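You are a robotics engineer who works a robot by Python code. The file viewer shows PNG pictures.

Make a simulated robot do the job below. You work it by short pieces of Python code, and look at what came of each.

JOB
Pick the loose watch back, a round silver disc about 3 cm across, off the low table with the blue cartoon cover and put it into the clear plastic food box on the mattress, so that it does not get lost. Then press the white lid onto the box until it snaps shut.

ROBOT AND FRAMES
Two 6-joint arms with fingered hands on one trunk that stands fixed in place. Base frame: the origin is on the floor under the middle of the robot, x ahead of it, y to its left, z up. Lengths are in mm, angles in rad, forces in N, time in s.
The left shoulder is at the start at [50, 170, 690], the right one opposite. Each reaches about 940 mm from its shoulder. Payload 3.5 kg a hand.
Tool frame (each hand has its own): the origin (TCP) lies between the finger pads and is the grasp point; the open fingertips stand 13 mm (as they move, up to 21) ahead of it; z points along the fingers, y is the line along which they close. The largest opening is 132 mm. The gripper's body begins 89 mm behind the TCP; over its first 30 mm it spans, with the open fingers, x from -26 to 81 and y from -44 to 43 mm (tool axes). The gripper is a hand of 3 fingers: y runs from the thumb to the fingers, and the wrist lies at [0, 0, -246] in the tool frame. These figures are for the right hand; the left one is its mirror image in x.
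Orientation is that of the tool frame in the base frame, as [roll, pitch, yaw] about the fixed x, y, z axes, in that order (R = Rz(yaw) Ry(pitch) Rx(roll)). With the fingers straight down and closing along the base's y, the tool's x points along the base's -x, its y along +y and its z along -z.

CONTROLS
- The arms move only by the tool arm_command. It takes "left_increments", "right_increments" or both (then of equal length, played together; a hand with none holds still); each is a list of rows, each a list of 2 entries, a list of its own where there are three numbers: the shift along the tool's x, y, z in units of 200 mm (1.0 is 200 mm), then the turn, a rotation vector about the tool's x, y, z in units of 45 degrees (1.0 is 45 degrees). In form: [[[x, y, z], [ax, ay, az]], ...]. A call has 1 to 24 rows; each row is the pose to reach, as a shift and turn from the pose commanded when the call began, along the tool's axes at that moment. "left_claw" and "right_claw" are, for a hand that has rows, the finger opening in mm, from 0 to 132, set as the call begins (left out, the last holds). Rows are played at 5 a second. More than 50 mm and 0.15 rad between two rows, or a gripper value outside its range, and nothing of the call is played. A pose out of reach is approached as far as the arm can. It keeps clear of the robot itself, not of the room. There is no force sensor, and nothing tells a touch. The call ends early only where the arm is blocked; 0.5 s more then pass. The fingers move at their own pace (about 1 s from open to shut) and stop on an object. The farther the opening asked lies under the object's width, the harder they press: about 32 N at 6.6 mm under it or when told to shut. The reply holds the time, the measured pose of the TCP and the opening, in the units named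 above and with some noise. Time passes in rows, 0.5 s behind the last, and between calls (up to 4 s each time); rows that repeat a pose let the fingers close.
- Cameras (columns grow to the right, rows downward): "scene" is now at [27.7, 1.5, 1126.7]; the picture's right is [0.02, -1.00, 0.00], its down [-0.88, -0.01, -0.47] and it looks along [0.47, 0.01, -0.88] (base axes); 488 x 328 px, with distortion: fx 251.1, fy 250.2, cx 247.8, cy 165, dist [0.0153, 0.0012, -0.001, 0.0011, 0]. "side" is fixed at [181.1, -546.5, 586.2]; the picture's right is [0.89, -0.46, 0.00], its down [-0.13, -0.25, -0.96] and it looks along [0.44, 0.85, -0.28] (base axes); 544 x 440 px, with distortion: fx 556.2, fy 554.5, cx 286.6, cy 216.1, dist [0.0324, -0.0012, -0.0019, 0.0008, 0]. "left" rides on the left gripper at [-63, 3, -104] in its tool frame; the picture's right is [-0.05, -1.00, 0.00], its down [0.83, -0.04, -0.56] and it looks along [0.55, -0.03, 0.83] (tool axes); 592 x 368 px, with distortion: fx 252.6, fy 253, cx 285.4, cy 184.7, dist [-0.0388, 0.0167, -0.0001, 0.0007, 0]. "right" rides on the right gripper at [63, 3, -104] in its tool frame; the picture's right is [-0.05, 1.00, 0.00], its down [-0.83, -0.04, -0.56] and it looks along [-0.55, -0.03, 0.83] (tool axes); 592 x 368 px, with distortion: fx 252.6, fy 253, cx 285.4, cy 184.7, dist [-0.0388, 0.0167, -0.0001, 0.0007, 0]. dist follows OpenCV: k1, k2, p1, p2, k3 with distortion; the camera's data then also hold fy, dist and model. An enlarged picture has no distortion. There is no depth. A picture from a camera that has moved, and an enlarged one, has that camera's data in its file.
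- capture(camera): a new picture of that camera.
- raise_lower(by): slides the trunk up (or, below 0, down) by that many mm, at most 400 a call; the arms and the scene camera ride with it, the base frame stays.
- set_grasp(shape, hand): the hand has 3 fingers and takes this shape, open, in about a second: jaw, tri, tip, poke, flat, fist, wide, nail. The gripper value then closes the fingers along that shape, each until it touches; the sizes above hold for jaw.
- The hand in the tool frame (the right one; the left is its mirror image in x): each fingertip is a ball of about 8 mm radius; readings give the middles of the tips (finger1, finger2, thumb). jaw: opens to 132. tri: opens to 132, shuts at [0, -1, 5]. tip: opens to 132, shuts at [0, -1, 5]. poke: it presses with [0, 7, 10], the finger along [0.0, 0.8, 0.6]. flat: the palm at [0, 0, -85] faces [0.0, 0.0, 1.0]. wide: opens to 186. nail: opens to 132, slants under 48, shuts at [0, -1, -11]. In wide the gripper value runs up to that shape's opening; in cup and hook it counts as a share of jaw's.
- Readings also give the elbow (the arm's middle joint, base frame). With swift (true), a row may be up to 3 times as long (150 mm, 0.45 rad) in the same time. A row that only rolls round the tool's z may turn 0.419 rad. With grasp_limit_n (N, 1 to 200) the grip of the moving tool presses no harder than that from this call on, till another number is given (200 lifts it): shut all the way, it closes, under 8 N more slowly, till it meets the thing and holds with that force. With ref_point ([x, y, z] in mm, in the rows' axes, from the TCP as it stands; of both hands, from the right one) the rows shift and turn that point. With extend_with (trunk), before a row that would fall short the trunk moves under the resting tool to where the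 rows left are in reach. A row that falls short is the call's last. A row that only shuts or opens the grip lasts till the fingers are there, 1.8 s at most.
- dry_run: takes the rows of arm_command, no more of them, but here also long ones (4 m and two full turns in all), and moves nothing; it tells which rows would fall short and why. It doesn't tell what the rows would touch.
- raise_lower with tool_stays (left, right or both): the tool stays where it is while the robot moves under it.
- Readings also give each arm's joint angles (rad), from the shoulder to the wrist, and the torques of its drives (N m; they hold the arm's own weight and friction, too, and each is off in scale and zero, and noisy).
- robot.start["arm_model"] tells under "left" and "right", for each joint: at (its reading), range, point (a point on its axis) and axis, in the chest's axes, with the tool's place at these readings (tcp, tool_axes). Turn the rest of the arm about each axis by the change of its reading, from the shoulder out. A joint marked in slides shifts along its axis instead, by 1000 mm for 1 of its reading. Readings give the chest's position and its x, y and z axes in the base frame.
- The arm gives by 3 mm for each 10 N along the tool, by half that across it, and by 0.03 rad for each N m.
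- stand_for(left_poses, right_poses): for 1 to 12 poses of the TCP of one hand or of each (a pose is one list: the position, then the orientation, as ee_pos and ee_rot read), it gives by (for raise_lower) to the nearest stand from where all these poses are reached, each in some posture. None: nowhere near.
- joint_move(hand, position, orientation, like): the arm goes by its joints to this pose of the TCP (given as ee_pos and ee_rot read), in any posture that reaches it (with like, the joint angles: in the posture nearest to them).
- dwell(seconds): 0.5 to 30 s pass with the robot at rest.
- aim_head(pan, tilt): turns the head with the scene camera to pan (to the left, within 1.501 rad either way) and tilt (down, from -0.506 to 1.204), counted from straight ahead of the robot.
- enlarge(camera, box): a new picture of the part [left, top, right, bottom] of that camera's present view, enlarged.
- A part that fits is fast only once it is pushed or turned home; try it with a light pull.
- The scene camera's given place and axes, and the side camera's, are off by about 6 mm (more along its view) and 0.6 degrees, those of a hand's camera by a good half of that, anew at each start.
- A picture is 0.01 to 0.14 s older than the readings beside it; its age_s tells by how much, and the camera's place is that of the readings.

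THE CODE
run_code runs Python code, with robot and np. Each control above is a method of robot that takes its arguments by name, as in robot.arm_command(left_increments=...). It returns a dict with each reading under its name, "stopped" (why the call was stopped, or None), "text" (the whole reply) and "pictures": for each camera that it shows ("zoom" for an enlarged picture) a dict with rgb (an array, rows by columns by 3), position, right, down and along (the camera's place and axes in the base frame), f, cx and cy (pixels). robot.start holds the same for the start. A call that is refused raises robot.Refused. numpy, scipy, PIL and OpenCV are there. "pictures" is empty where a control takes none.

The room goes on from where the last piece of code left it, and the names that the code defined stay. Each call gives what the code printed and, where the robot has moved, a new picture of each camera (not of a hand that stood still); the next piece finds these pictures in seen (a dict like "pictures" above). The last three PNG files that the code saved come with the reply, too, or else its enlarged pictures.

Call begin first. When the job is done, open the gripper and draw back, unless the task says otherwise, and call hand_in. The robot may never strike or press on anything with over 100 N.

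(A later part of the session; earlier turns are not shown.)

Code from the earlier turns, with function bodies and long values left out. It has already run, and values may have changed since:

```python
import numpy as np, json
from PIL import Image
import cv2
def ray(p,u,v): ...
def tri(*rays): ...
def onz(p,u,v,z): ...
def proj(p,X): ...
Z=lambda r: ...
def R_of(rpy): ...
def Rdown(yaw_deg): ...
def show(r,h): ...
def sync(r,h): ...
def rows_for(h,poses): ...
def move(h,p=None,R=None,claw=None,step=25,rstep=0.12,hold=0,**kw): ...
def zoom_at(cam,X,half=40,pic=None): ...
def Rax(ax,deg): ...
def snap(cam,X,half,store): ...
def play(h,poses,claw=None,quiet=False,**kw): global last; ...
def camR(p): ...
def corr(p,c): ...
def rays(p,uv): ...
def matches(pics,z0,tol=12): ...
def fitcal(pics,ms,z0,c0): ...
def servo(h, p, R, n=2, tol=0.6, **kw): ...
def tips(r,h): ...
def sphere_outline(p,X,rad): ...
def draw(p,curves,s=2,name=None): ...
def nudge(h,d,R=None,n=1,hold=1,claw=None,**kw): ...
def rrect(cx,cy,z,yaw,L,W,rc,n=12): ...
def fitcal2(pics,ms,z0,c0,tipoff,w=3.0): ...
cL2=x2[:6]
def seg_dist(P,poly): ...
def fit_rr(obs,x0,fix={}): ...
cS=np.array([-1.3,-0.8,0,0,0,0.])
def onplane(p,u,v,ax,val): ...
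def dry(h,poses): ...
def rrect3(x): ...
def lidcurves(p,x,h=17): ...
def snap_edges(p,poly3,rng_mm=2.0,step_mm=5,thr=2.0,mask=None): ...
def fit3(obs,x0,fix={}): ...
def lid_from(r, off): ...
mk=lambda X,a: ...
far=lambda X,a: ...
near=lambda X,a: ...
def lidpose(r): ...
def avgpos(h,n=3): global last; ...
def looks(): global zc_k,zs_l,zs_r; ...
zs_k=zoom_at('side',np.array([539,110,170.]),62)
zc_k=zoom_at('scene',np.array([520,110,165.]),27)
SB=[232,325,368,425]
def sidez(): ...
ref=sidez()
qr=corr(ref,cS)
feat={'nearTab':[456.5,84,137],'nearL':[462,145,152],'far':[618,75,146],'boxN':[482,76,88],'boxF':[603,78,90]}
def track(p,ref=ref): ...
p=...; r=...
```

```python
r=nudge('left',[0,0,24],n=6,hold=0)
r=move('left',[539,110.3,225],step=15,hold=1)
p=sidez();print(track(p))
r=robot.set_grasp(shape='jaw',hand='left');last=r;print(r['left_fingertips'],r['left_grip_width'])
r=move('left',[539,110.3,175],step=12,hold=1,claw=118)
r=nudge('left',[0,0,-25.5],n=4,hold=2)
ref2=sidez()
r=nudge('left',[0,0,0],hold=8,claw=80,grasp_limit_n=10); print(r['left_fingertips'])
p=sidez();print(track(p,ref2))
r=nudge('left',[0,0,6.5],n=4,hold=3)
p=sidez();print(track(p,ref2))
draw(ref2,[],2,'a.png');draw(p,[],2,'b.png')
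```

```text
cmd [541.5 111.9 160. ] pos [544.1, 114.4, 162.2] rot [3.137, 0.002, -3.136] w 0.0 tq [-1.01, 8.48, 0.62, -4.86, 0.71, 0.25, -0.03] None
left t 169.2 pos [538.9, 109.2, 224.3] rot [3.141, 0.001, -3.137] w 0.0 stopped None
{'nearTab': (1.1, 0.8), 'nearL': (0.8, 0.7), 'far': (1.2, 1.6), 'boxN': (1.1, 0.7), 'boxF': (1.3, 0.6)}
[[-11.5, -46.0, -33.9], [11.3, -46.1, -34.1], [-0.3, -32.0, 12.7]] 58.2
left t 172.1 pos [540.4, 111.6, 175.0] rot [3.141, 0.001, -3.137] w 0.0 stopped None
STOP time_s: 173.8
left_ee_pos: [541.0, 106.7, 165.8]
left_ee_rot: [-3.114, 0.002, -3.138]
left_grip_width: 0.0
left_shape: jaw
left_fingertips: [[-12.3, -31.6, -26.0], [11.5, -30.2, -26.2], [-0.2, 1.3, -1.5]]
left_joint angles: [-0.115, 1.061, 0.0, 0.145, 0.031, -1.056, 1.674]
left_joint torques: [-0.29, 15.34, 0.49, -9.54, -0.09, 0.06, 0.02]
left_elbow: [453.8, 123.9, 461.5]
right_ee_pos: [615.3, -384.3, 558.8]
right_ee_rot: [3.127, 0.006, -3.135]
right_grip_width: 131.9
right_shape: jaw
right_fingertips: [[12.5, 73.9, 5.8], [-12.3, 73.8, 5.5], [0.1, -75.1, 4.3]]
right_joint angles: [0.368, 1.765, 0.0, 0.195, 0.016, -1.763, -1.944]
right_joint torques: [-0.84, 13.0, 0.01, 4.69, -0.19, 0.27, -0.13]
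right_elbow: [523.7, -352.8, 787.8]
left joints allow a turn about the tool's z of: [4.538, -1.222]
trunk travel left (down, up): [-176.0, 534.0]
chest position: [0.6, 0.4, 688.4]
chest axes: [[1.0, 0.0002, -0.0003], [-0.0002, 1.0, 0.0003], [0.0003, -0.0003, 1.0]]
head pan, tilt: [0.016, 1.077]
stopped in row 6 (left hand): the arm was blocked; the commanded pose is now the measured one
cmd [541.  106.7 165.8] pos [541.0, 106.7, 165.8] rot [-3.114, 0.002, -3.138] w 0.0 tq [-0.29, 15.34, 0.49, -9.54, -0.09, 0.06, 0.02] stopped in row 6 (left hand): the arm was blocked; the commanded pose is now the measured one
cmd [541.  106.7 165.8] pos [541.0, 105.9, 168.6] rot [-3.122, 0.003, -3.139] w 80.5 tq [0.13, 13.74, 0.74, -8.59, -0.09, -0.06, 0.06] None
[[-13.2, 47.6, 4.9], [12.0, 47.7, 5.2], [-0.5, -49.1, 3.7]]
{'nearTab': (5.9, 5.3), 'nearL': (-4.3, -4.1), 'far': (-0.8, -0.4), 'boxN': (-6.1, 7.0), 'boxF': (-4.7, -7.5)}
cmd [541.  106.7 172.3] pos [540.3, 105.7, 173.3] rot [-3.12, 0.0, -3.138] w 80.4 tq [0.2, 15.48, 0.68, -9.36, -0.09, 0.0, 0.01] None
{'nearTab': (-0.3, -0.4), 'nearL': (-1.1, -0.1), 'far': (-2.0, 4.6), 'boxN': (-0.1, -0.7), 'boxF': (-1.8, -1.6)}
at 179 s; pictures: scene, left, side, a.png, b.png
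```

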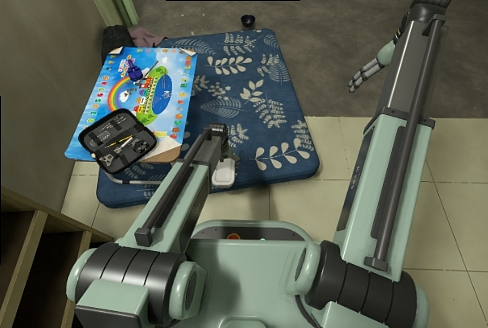

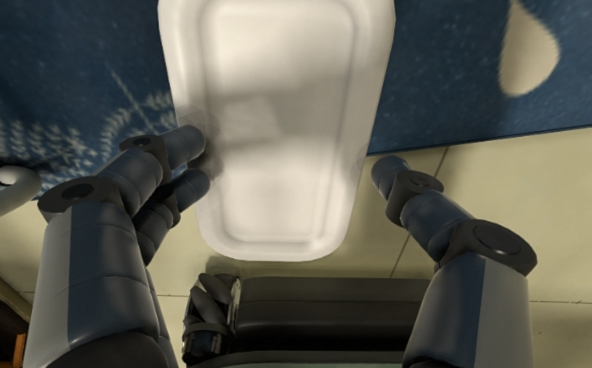

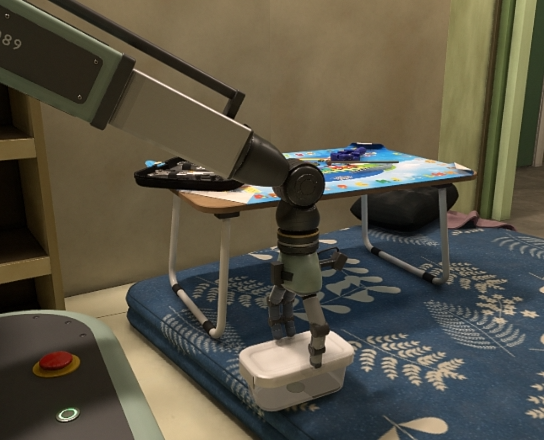

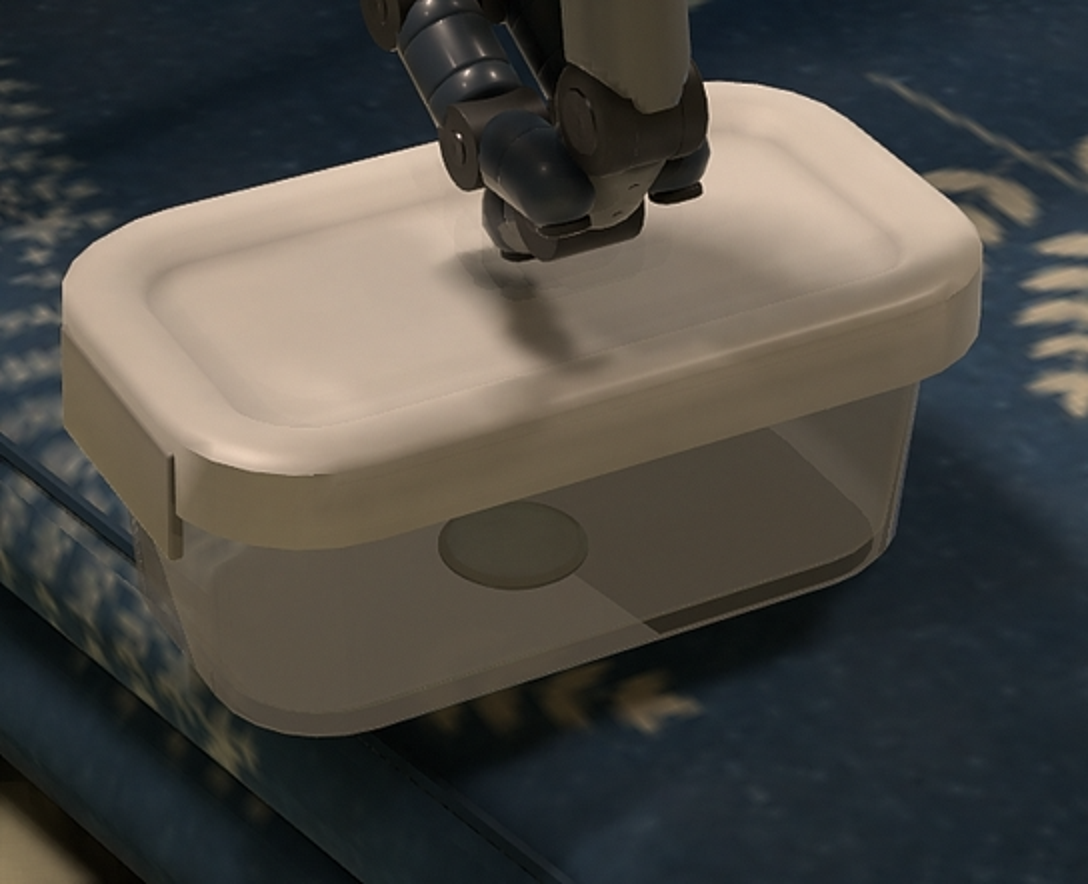

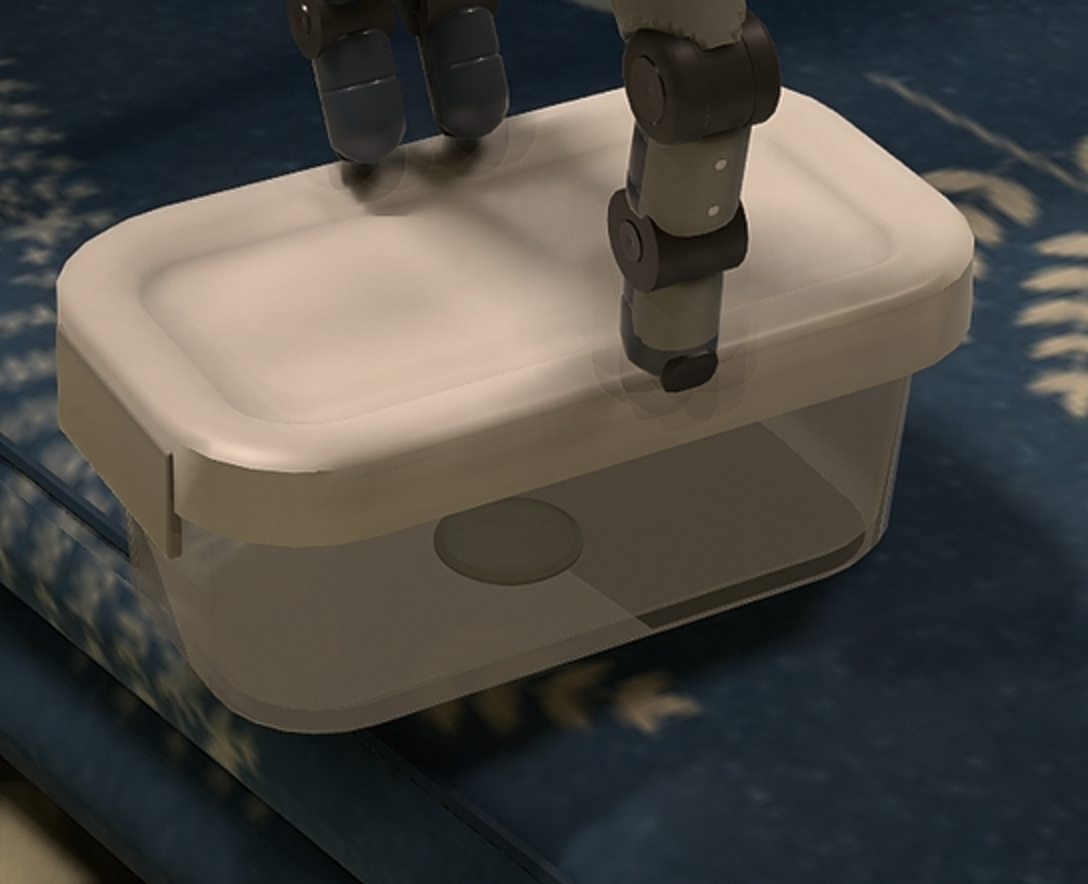

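```python
r=move('left',[540,110,215],Rdown(0.3),step=10,hold=4,claw=125,grasp_limit_n=12)
print(r['left_fingertips'])
r=robot.dwell(seconds=1.0);last=r;show(r,'left');print(r['left_fingertips'])
zl_m=robot.enlarge(camera='left',box=[60,0,532,295])['pictures']['zoom']
p=sidez()
xm=np.array([540,115,153.5,0.8,168,97,27.5,0,0])
q=corr(zl_m,cL2)
for k in range(2):
    e=snap_edges(q,rrect3(xm),4 if k==0 else 2,4,thr=4)
    xm=fit3([(q,e,1)],xm,{2:153.5,4:168,5:97,6:27.5,7:0,8:0})
draw(q,[(proj(q,rrect3(xm)),'red')],2,'a.png')
q=corr(p,cS);draw(q,lidcurves(q,xm,17),2,'b.png')
```

```text
left t 180.5 pos [538.9, 110.1, 217.5] rot [3.138, -0.006, -3.14] w 125.1 stopped None
[[-12.8, 70.4, 4.1], [11.9, 69.9, 3.5], [0.0, -72.2, 4.4]]
left t 181.5 pos [538.8, 110.1, 217.4] rot [3.138, -0.006, -3.14] w 125.1 stopped None
[[-12.8, 70.4, 4.1], [11.9, 69.9, 3.5], [0.0, -72.2, 4.4]]
fit [541.35 113.54 153.5    0.74 168.    97.    27.5    0.     0.  ] med 0.310174426628136 96
fit [541.27 113.58 153.5    0.76 168.    97.    27.5    0.     0.  ] med 0.3123728883932528 94
at 182 s; pictures: scene, left, side, a.png, b.png
```

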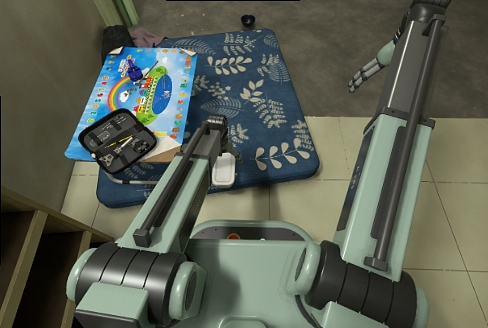

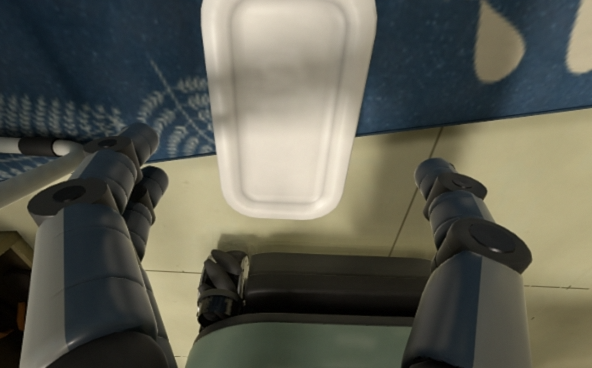

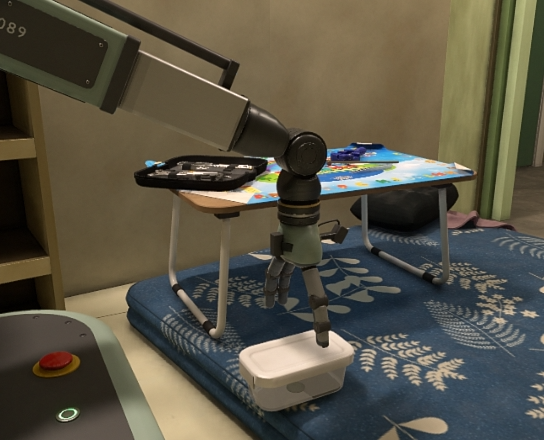

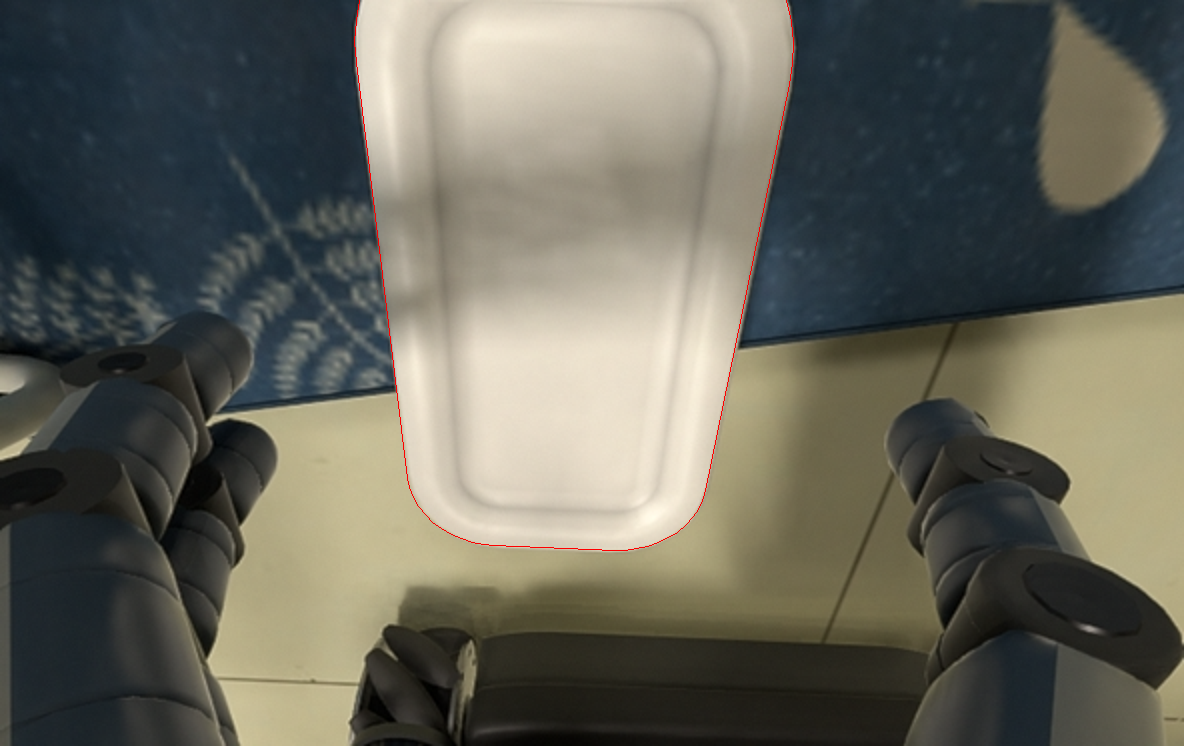

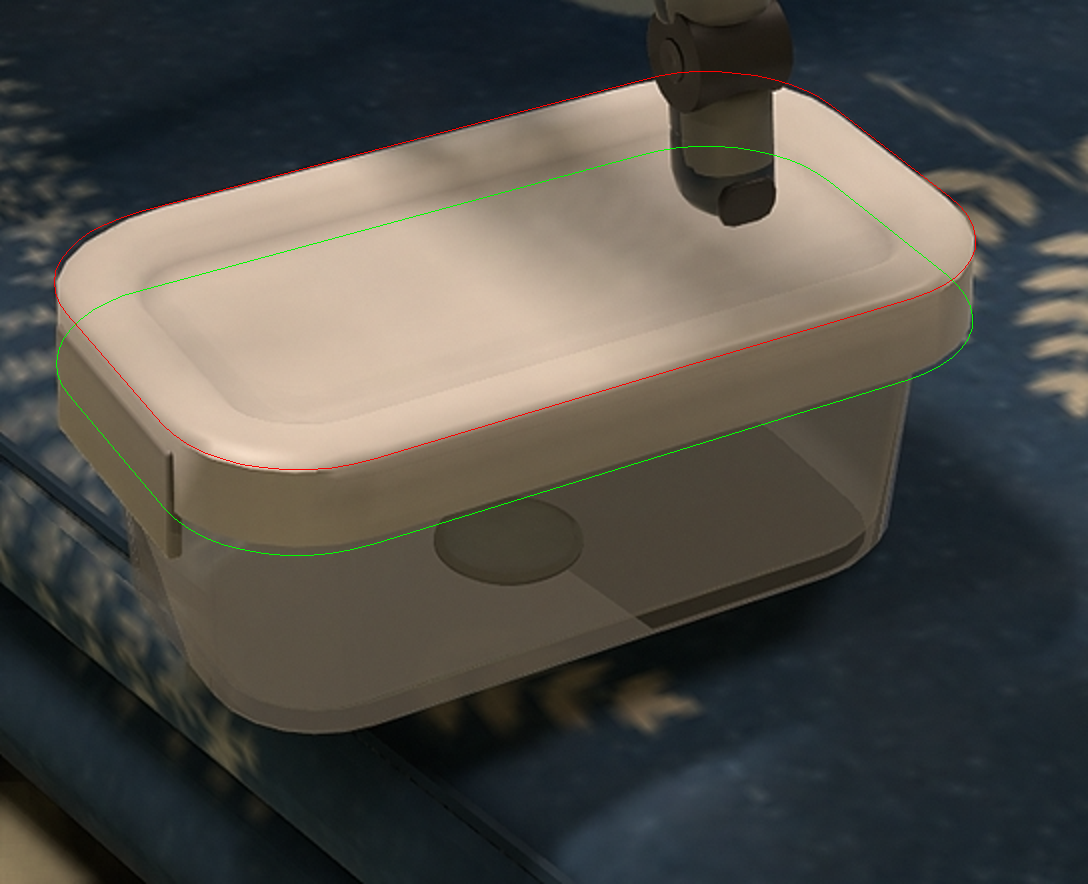

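```python
sync(last,'left')
r=move('left',[540,114,180],Rdown(0.7),step=12,hold=2,claw=118)
assert r['left_grip_width']>110
r=move('left',[540,114,150],Rdown(0.7),step=6,hold=2)
assert not r['stopped']
print(r['left_fingertips'],r['left_joint torques'])
ref2=sidez()
r=nudge('left',[0,0,0],hold=8,claw=80,grasp_limit_n=10); print(r['left_fingertips'])
p1_=sidez()
draw(ref2,[],2,'a.png');draw(p1_,[],2,'b.png')
```

```text
left t 182.9 pos [540.6, 112.9, 180.0] rot [3.139, 0.003, -3.132] w 116.6 stopped None
left t 184.3 pos [541.2, 114.1, 149.0] rot [3.139, 0.003, -3.132] w 116.6 stopped None
[[-11.9, 66.9, 4.9], [11.9, 66.8, 5.2], [0.1, -67.9, 4.6]] [0.29, 14.36, 0.56, -9.43, -0.06, 0.14, 0.0]
cmd [540. 114. 150.] pos [541.2, 114.1, 148.7] rot [3.137, 0.003, -3.132] w 90.3 tq [0.43, 15.33, 0.61, -10.04, -0.01, 0.07, -0.01] None
[[-12.4, 52.1, 4.0], [11.3, 52.0, 5.3], [-0.5, -57.8, 4.0]]
at 187 s; pictures: scene, left, side, a.png, b.png
```

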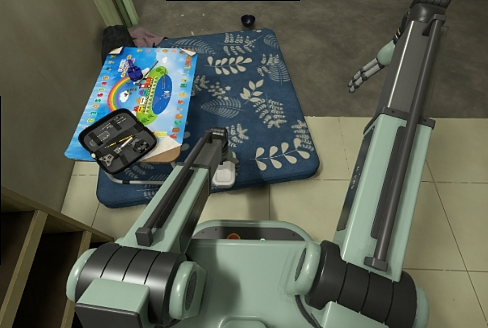

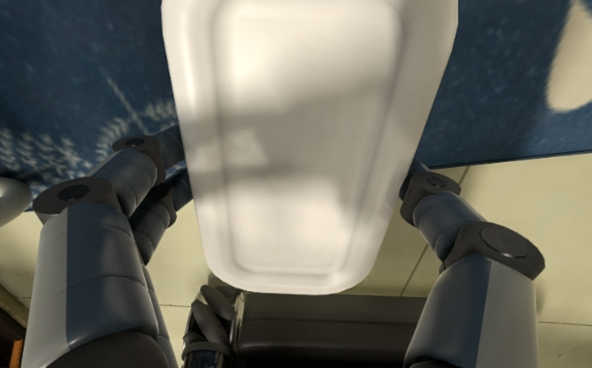

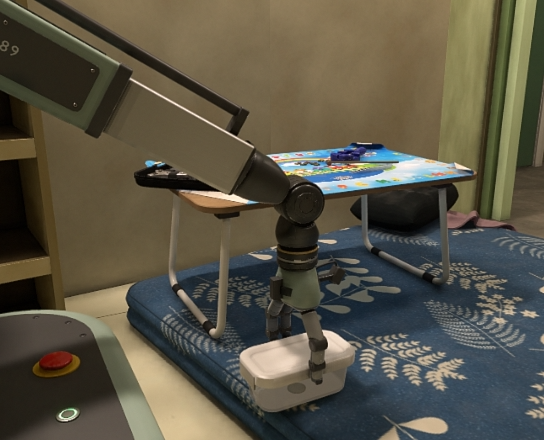

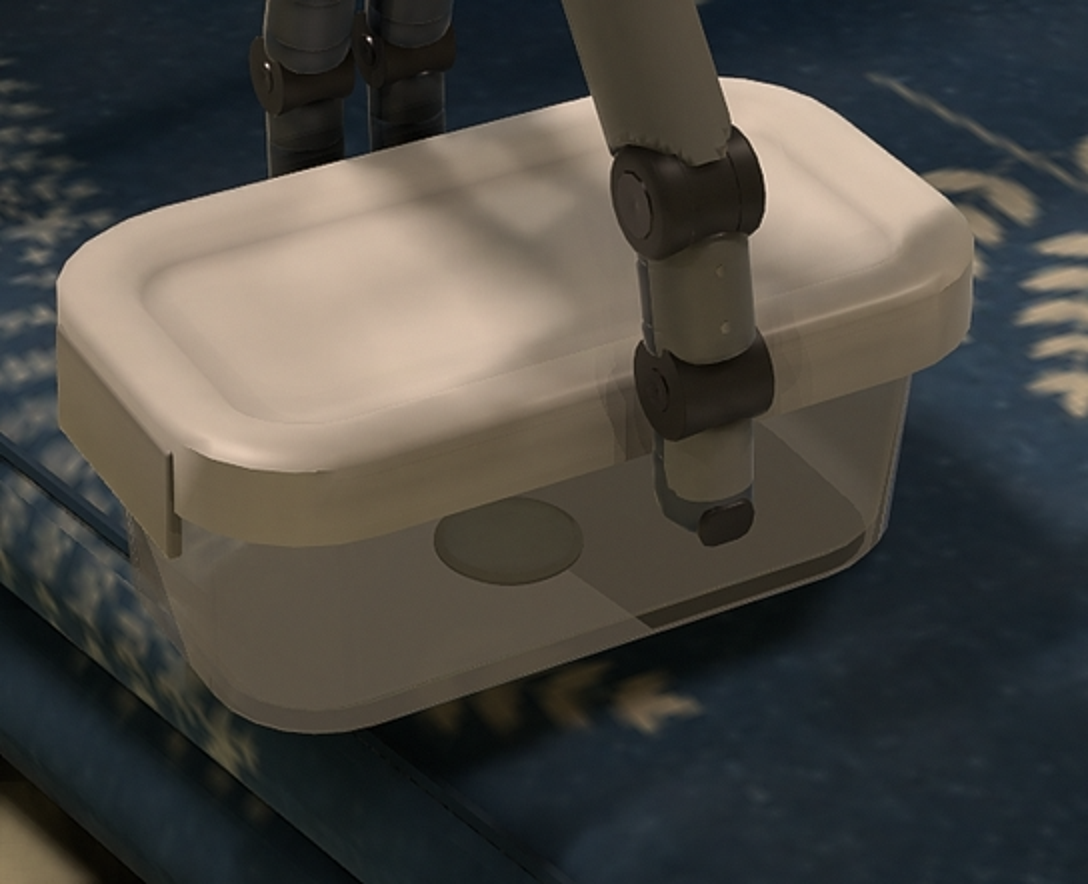

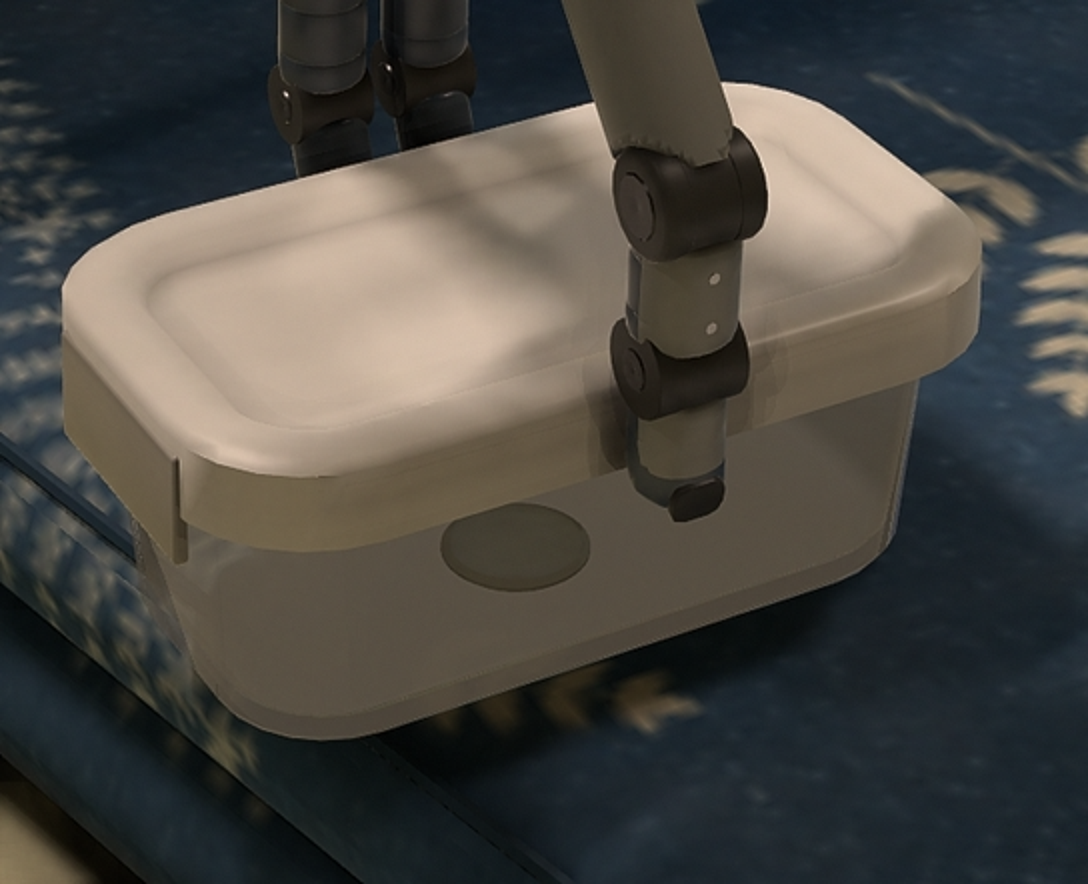

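```python
r=nudge('left',[0,0,8],n=4,hold=6)
p2_=sidez();print(track(p2_,p1_))
draw(p2_,[],2,'b.png')
```

```text
cmd [540. 114. 158.] pos [539.6, 113.5, 157.1] rot [3.139, 0.003, -3.132] w 90.3 tq [0.36, 15.37, 0.6, -9.8, -0.12, 0.07, 0.0] None
{'nearTab': (0.4, -6.8), 'nearL': (-0.1, -7.1), 'far': (0.9, -7.3), 'boxN': (-2.4, -7.0), 'boxF': (-0.4, -7.5)}
at 189 s; pictures: scene, left, side, b.png
```

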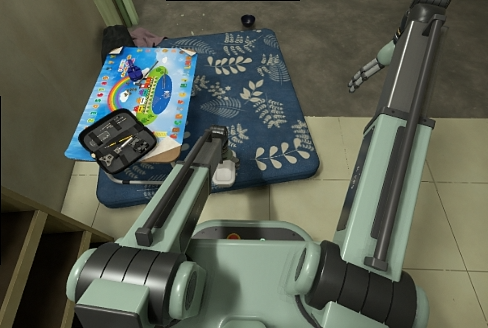

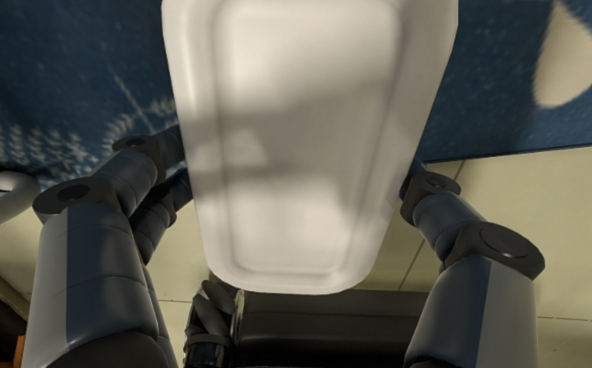

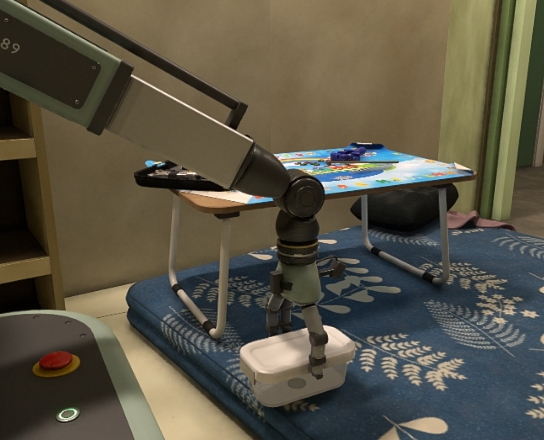

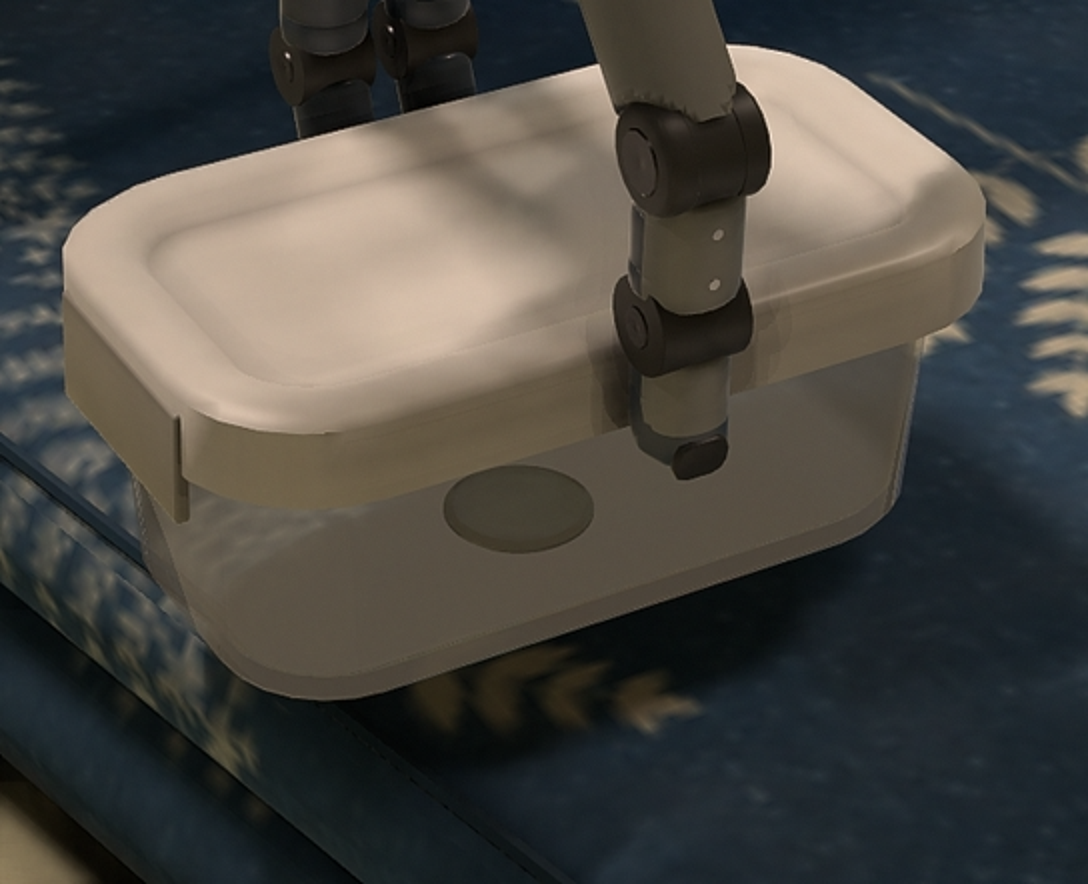

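```python
r=nudge('left',[0,0,-7],n=4,hold=1)
for i in range(4):
    r=nudge('left',[0,0,-1],hold=1)
    if r['left_joint torques'][1]<13.3: break
r=nudge('left',[0,0,0],hold=6,claw=124); print(r['left_fingertips'])
assert r['left_grip_width']>115
r=nudge('left',[0,0,70],n=7,hold=0)
r=move('left',[540,100,380],step=25,hold=1,claw=132)
r=robot.dwell(seconds=2);last=r
p3_=sidez();print(track(p3_,p1_))
draw(p3_,[],2,'a.png')
zt=robot.enlarge(camera='scene',box=[55,35,275,200])['pictures']['zoom']
draw(zt,[],2,'b.png')
Image.fromarray(np.hstack([robot.start['pictures']['side']['rgb'],robot.capture(camera='side')['pictures']['side']['rgb']])).save('c.png')
```

```text
cmd [540. 114. 151.] pos [540.8, 113.5, 150.4] rot [3.139, 0.003, -3.132] w 90.3 tq [0.37, 15.05, 0.35, -9.68, -0.07, 0.13, 0.05] None
cmd [540. 114. 150.] pos [540.7, 113.1, 148.5] rot [3.139, 0.003, -3.132] w 90.3 tq [0.02, 14.87, 0.66, -10.01, -0.1, 0.12, 0.03] None
cmd [540. 114. 149.] pos [540.8, 113.0, 148.1] rot [3.137, 0.003, -3.132] w 90.4 tq [-0.02, 13.98, 0.47, -9.21, -0.15, 0.16, 0.08] None
cmd [540. 114. 148.] pos [540.7, 113.0, 148.0] rot [3.137, 0.003, -3.132] w 90.2 tq [0.3, 14.36, 0.69, -9.44, -0.1, 0.07, 0.05] None
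cmd [540. 114. 147.] pos [540.5, 113.7, 148.5] rot [3.133, 0.004, -3.132] w 89.8 tq [-0.03, 11.59, 0.62, -8.98, -0.05, -0.19, 0.11] None
cmd [540. 114. 147.] pos [539.5, 112.3, 147.5] rot [3.138, 0.005, -3.131] w 124.8 tq [0.27, 14.76, 0.41, -9.98, -0.1, 0.04, 0.03] None
[[-11.8, 70.5, 5.5], [11.9, 69.7, 5.2], [-0.1, -70.7, 3.8]]
cmd [540. 114. 217.] pos [539.3, 114.3, 216.1] rot [3.138, 0.005, -3.131] w 124.8 tq [-0.04, 15.6, 0.94, -7.96, -0.11, -0.01, 0.03] None
left t 198.5 pos [538.9, 98.9, 379.9] rot [3.138, 0.005, -3.131] w 131.9 stopped None
{'nearTab': (0.7, 1.2), 'nearL': (0.7, 0.4), 'far': (0.8, 1.7), 'boxN': (0.8, 1.0), 'boxF': (0.8, 0.9)}
at 200 s; pictures: scene, left, side, a.png, b.png, c.png
```

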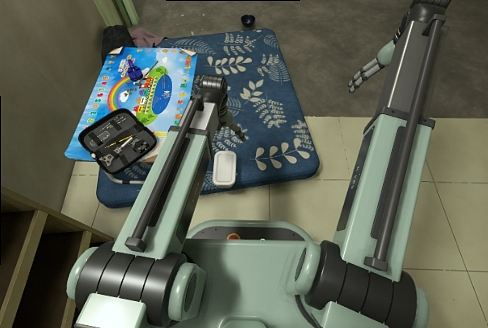

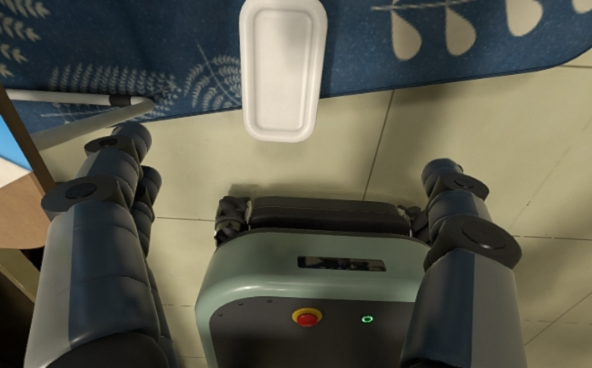

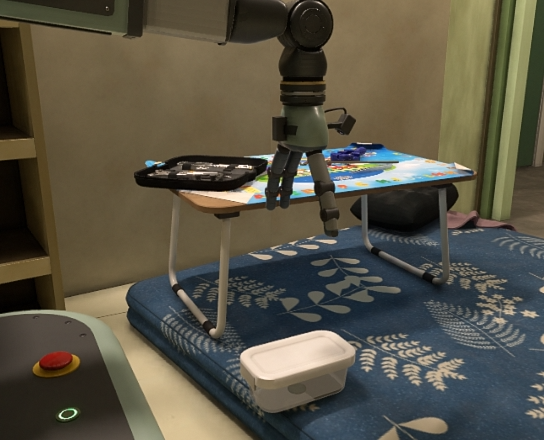

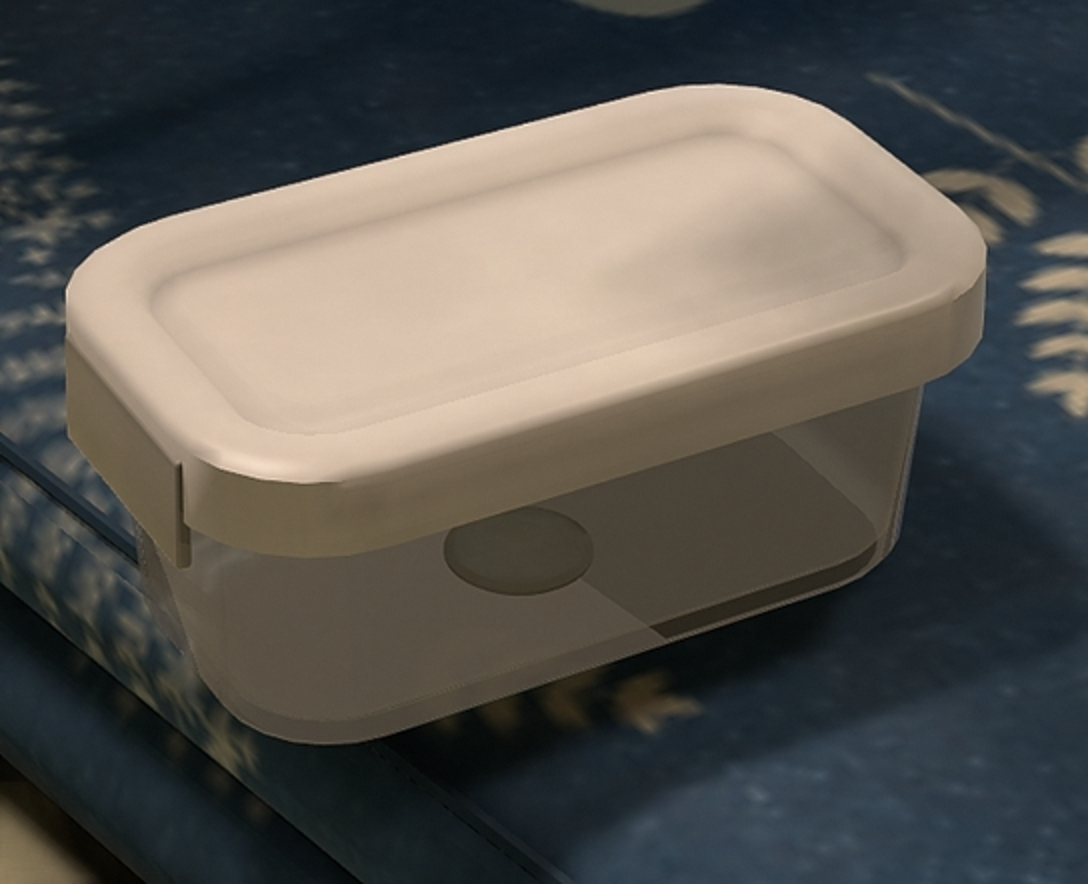

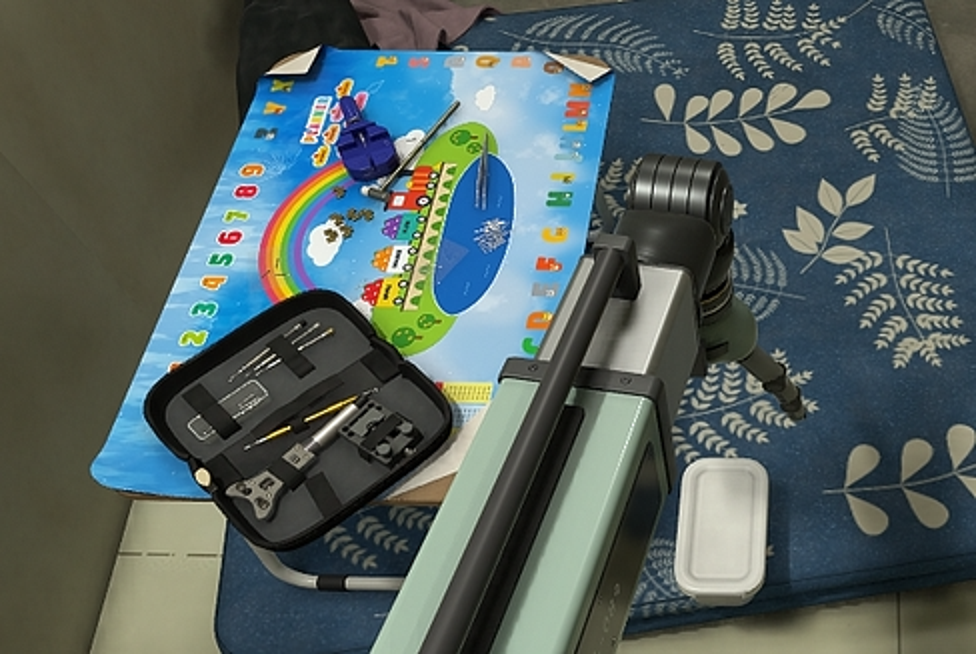

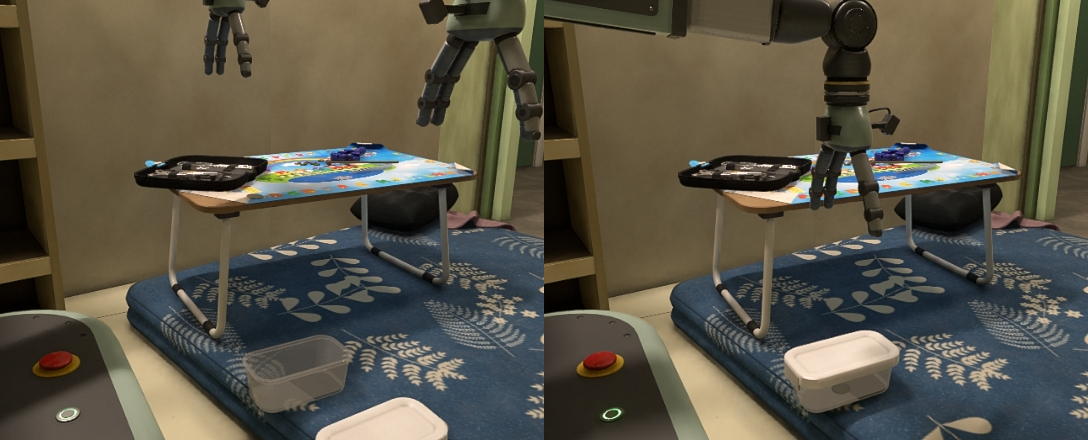

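```python
r=move('left',[540,130,540],step=30,hold=1)
p4_=sidez();print(track(p4_,p3_))
```

```text
left t 202.2 pos [539.8, 128.6, 540.8] rot [3.138, 0.005, -3.131] w 131.9 stopped None
{'nearTab': (0.0, -0.0), 'nearL': (-0.0, 0.0), 'far': (-0.0, 0.3), 'boxN': (-0.0, 0.0), 'boxF': (0.0, 0.0)}
at 202 s; pictures: scene, left, side, 404_zoom.png
```

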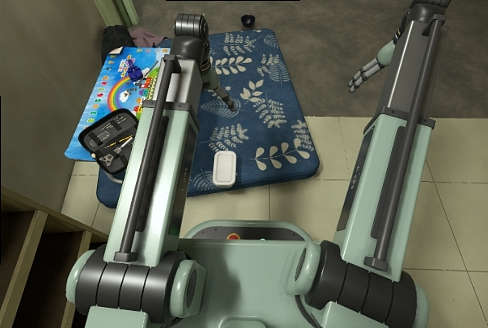

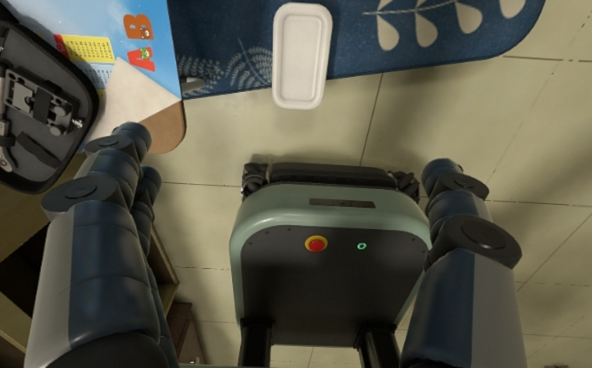

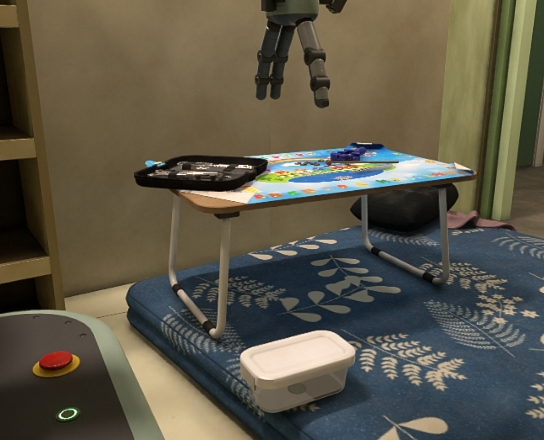

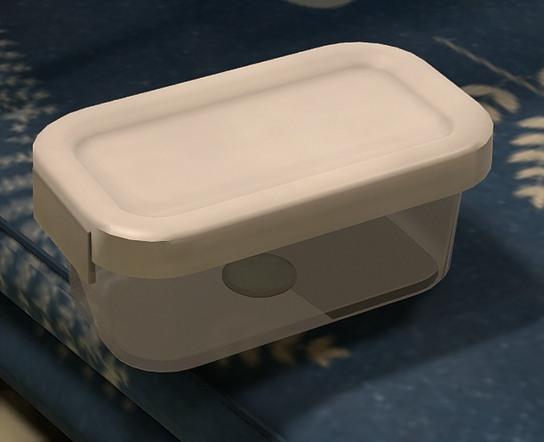

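Request:
hand_in()

```text
Handed in.
```

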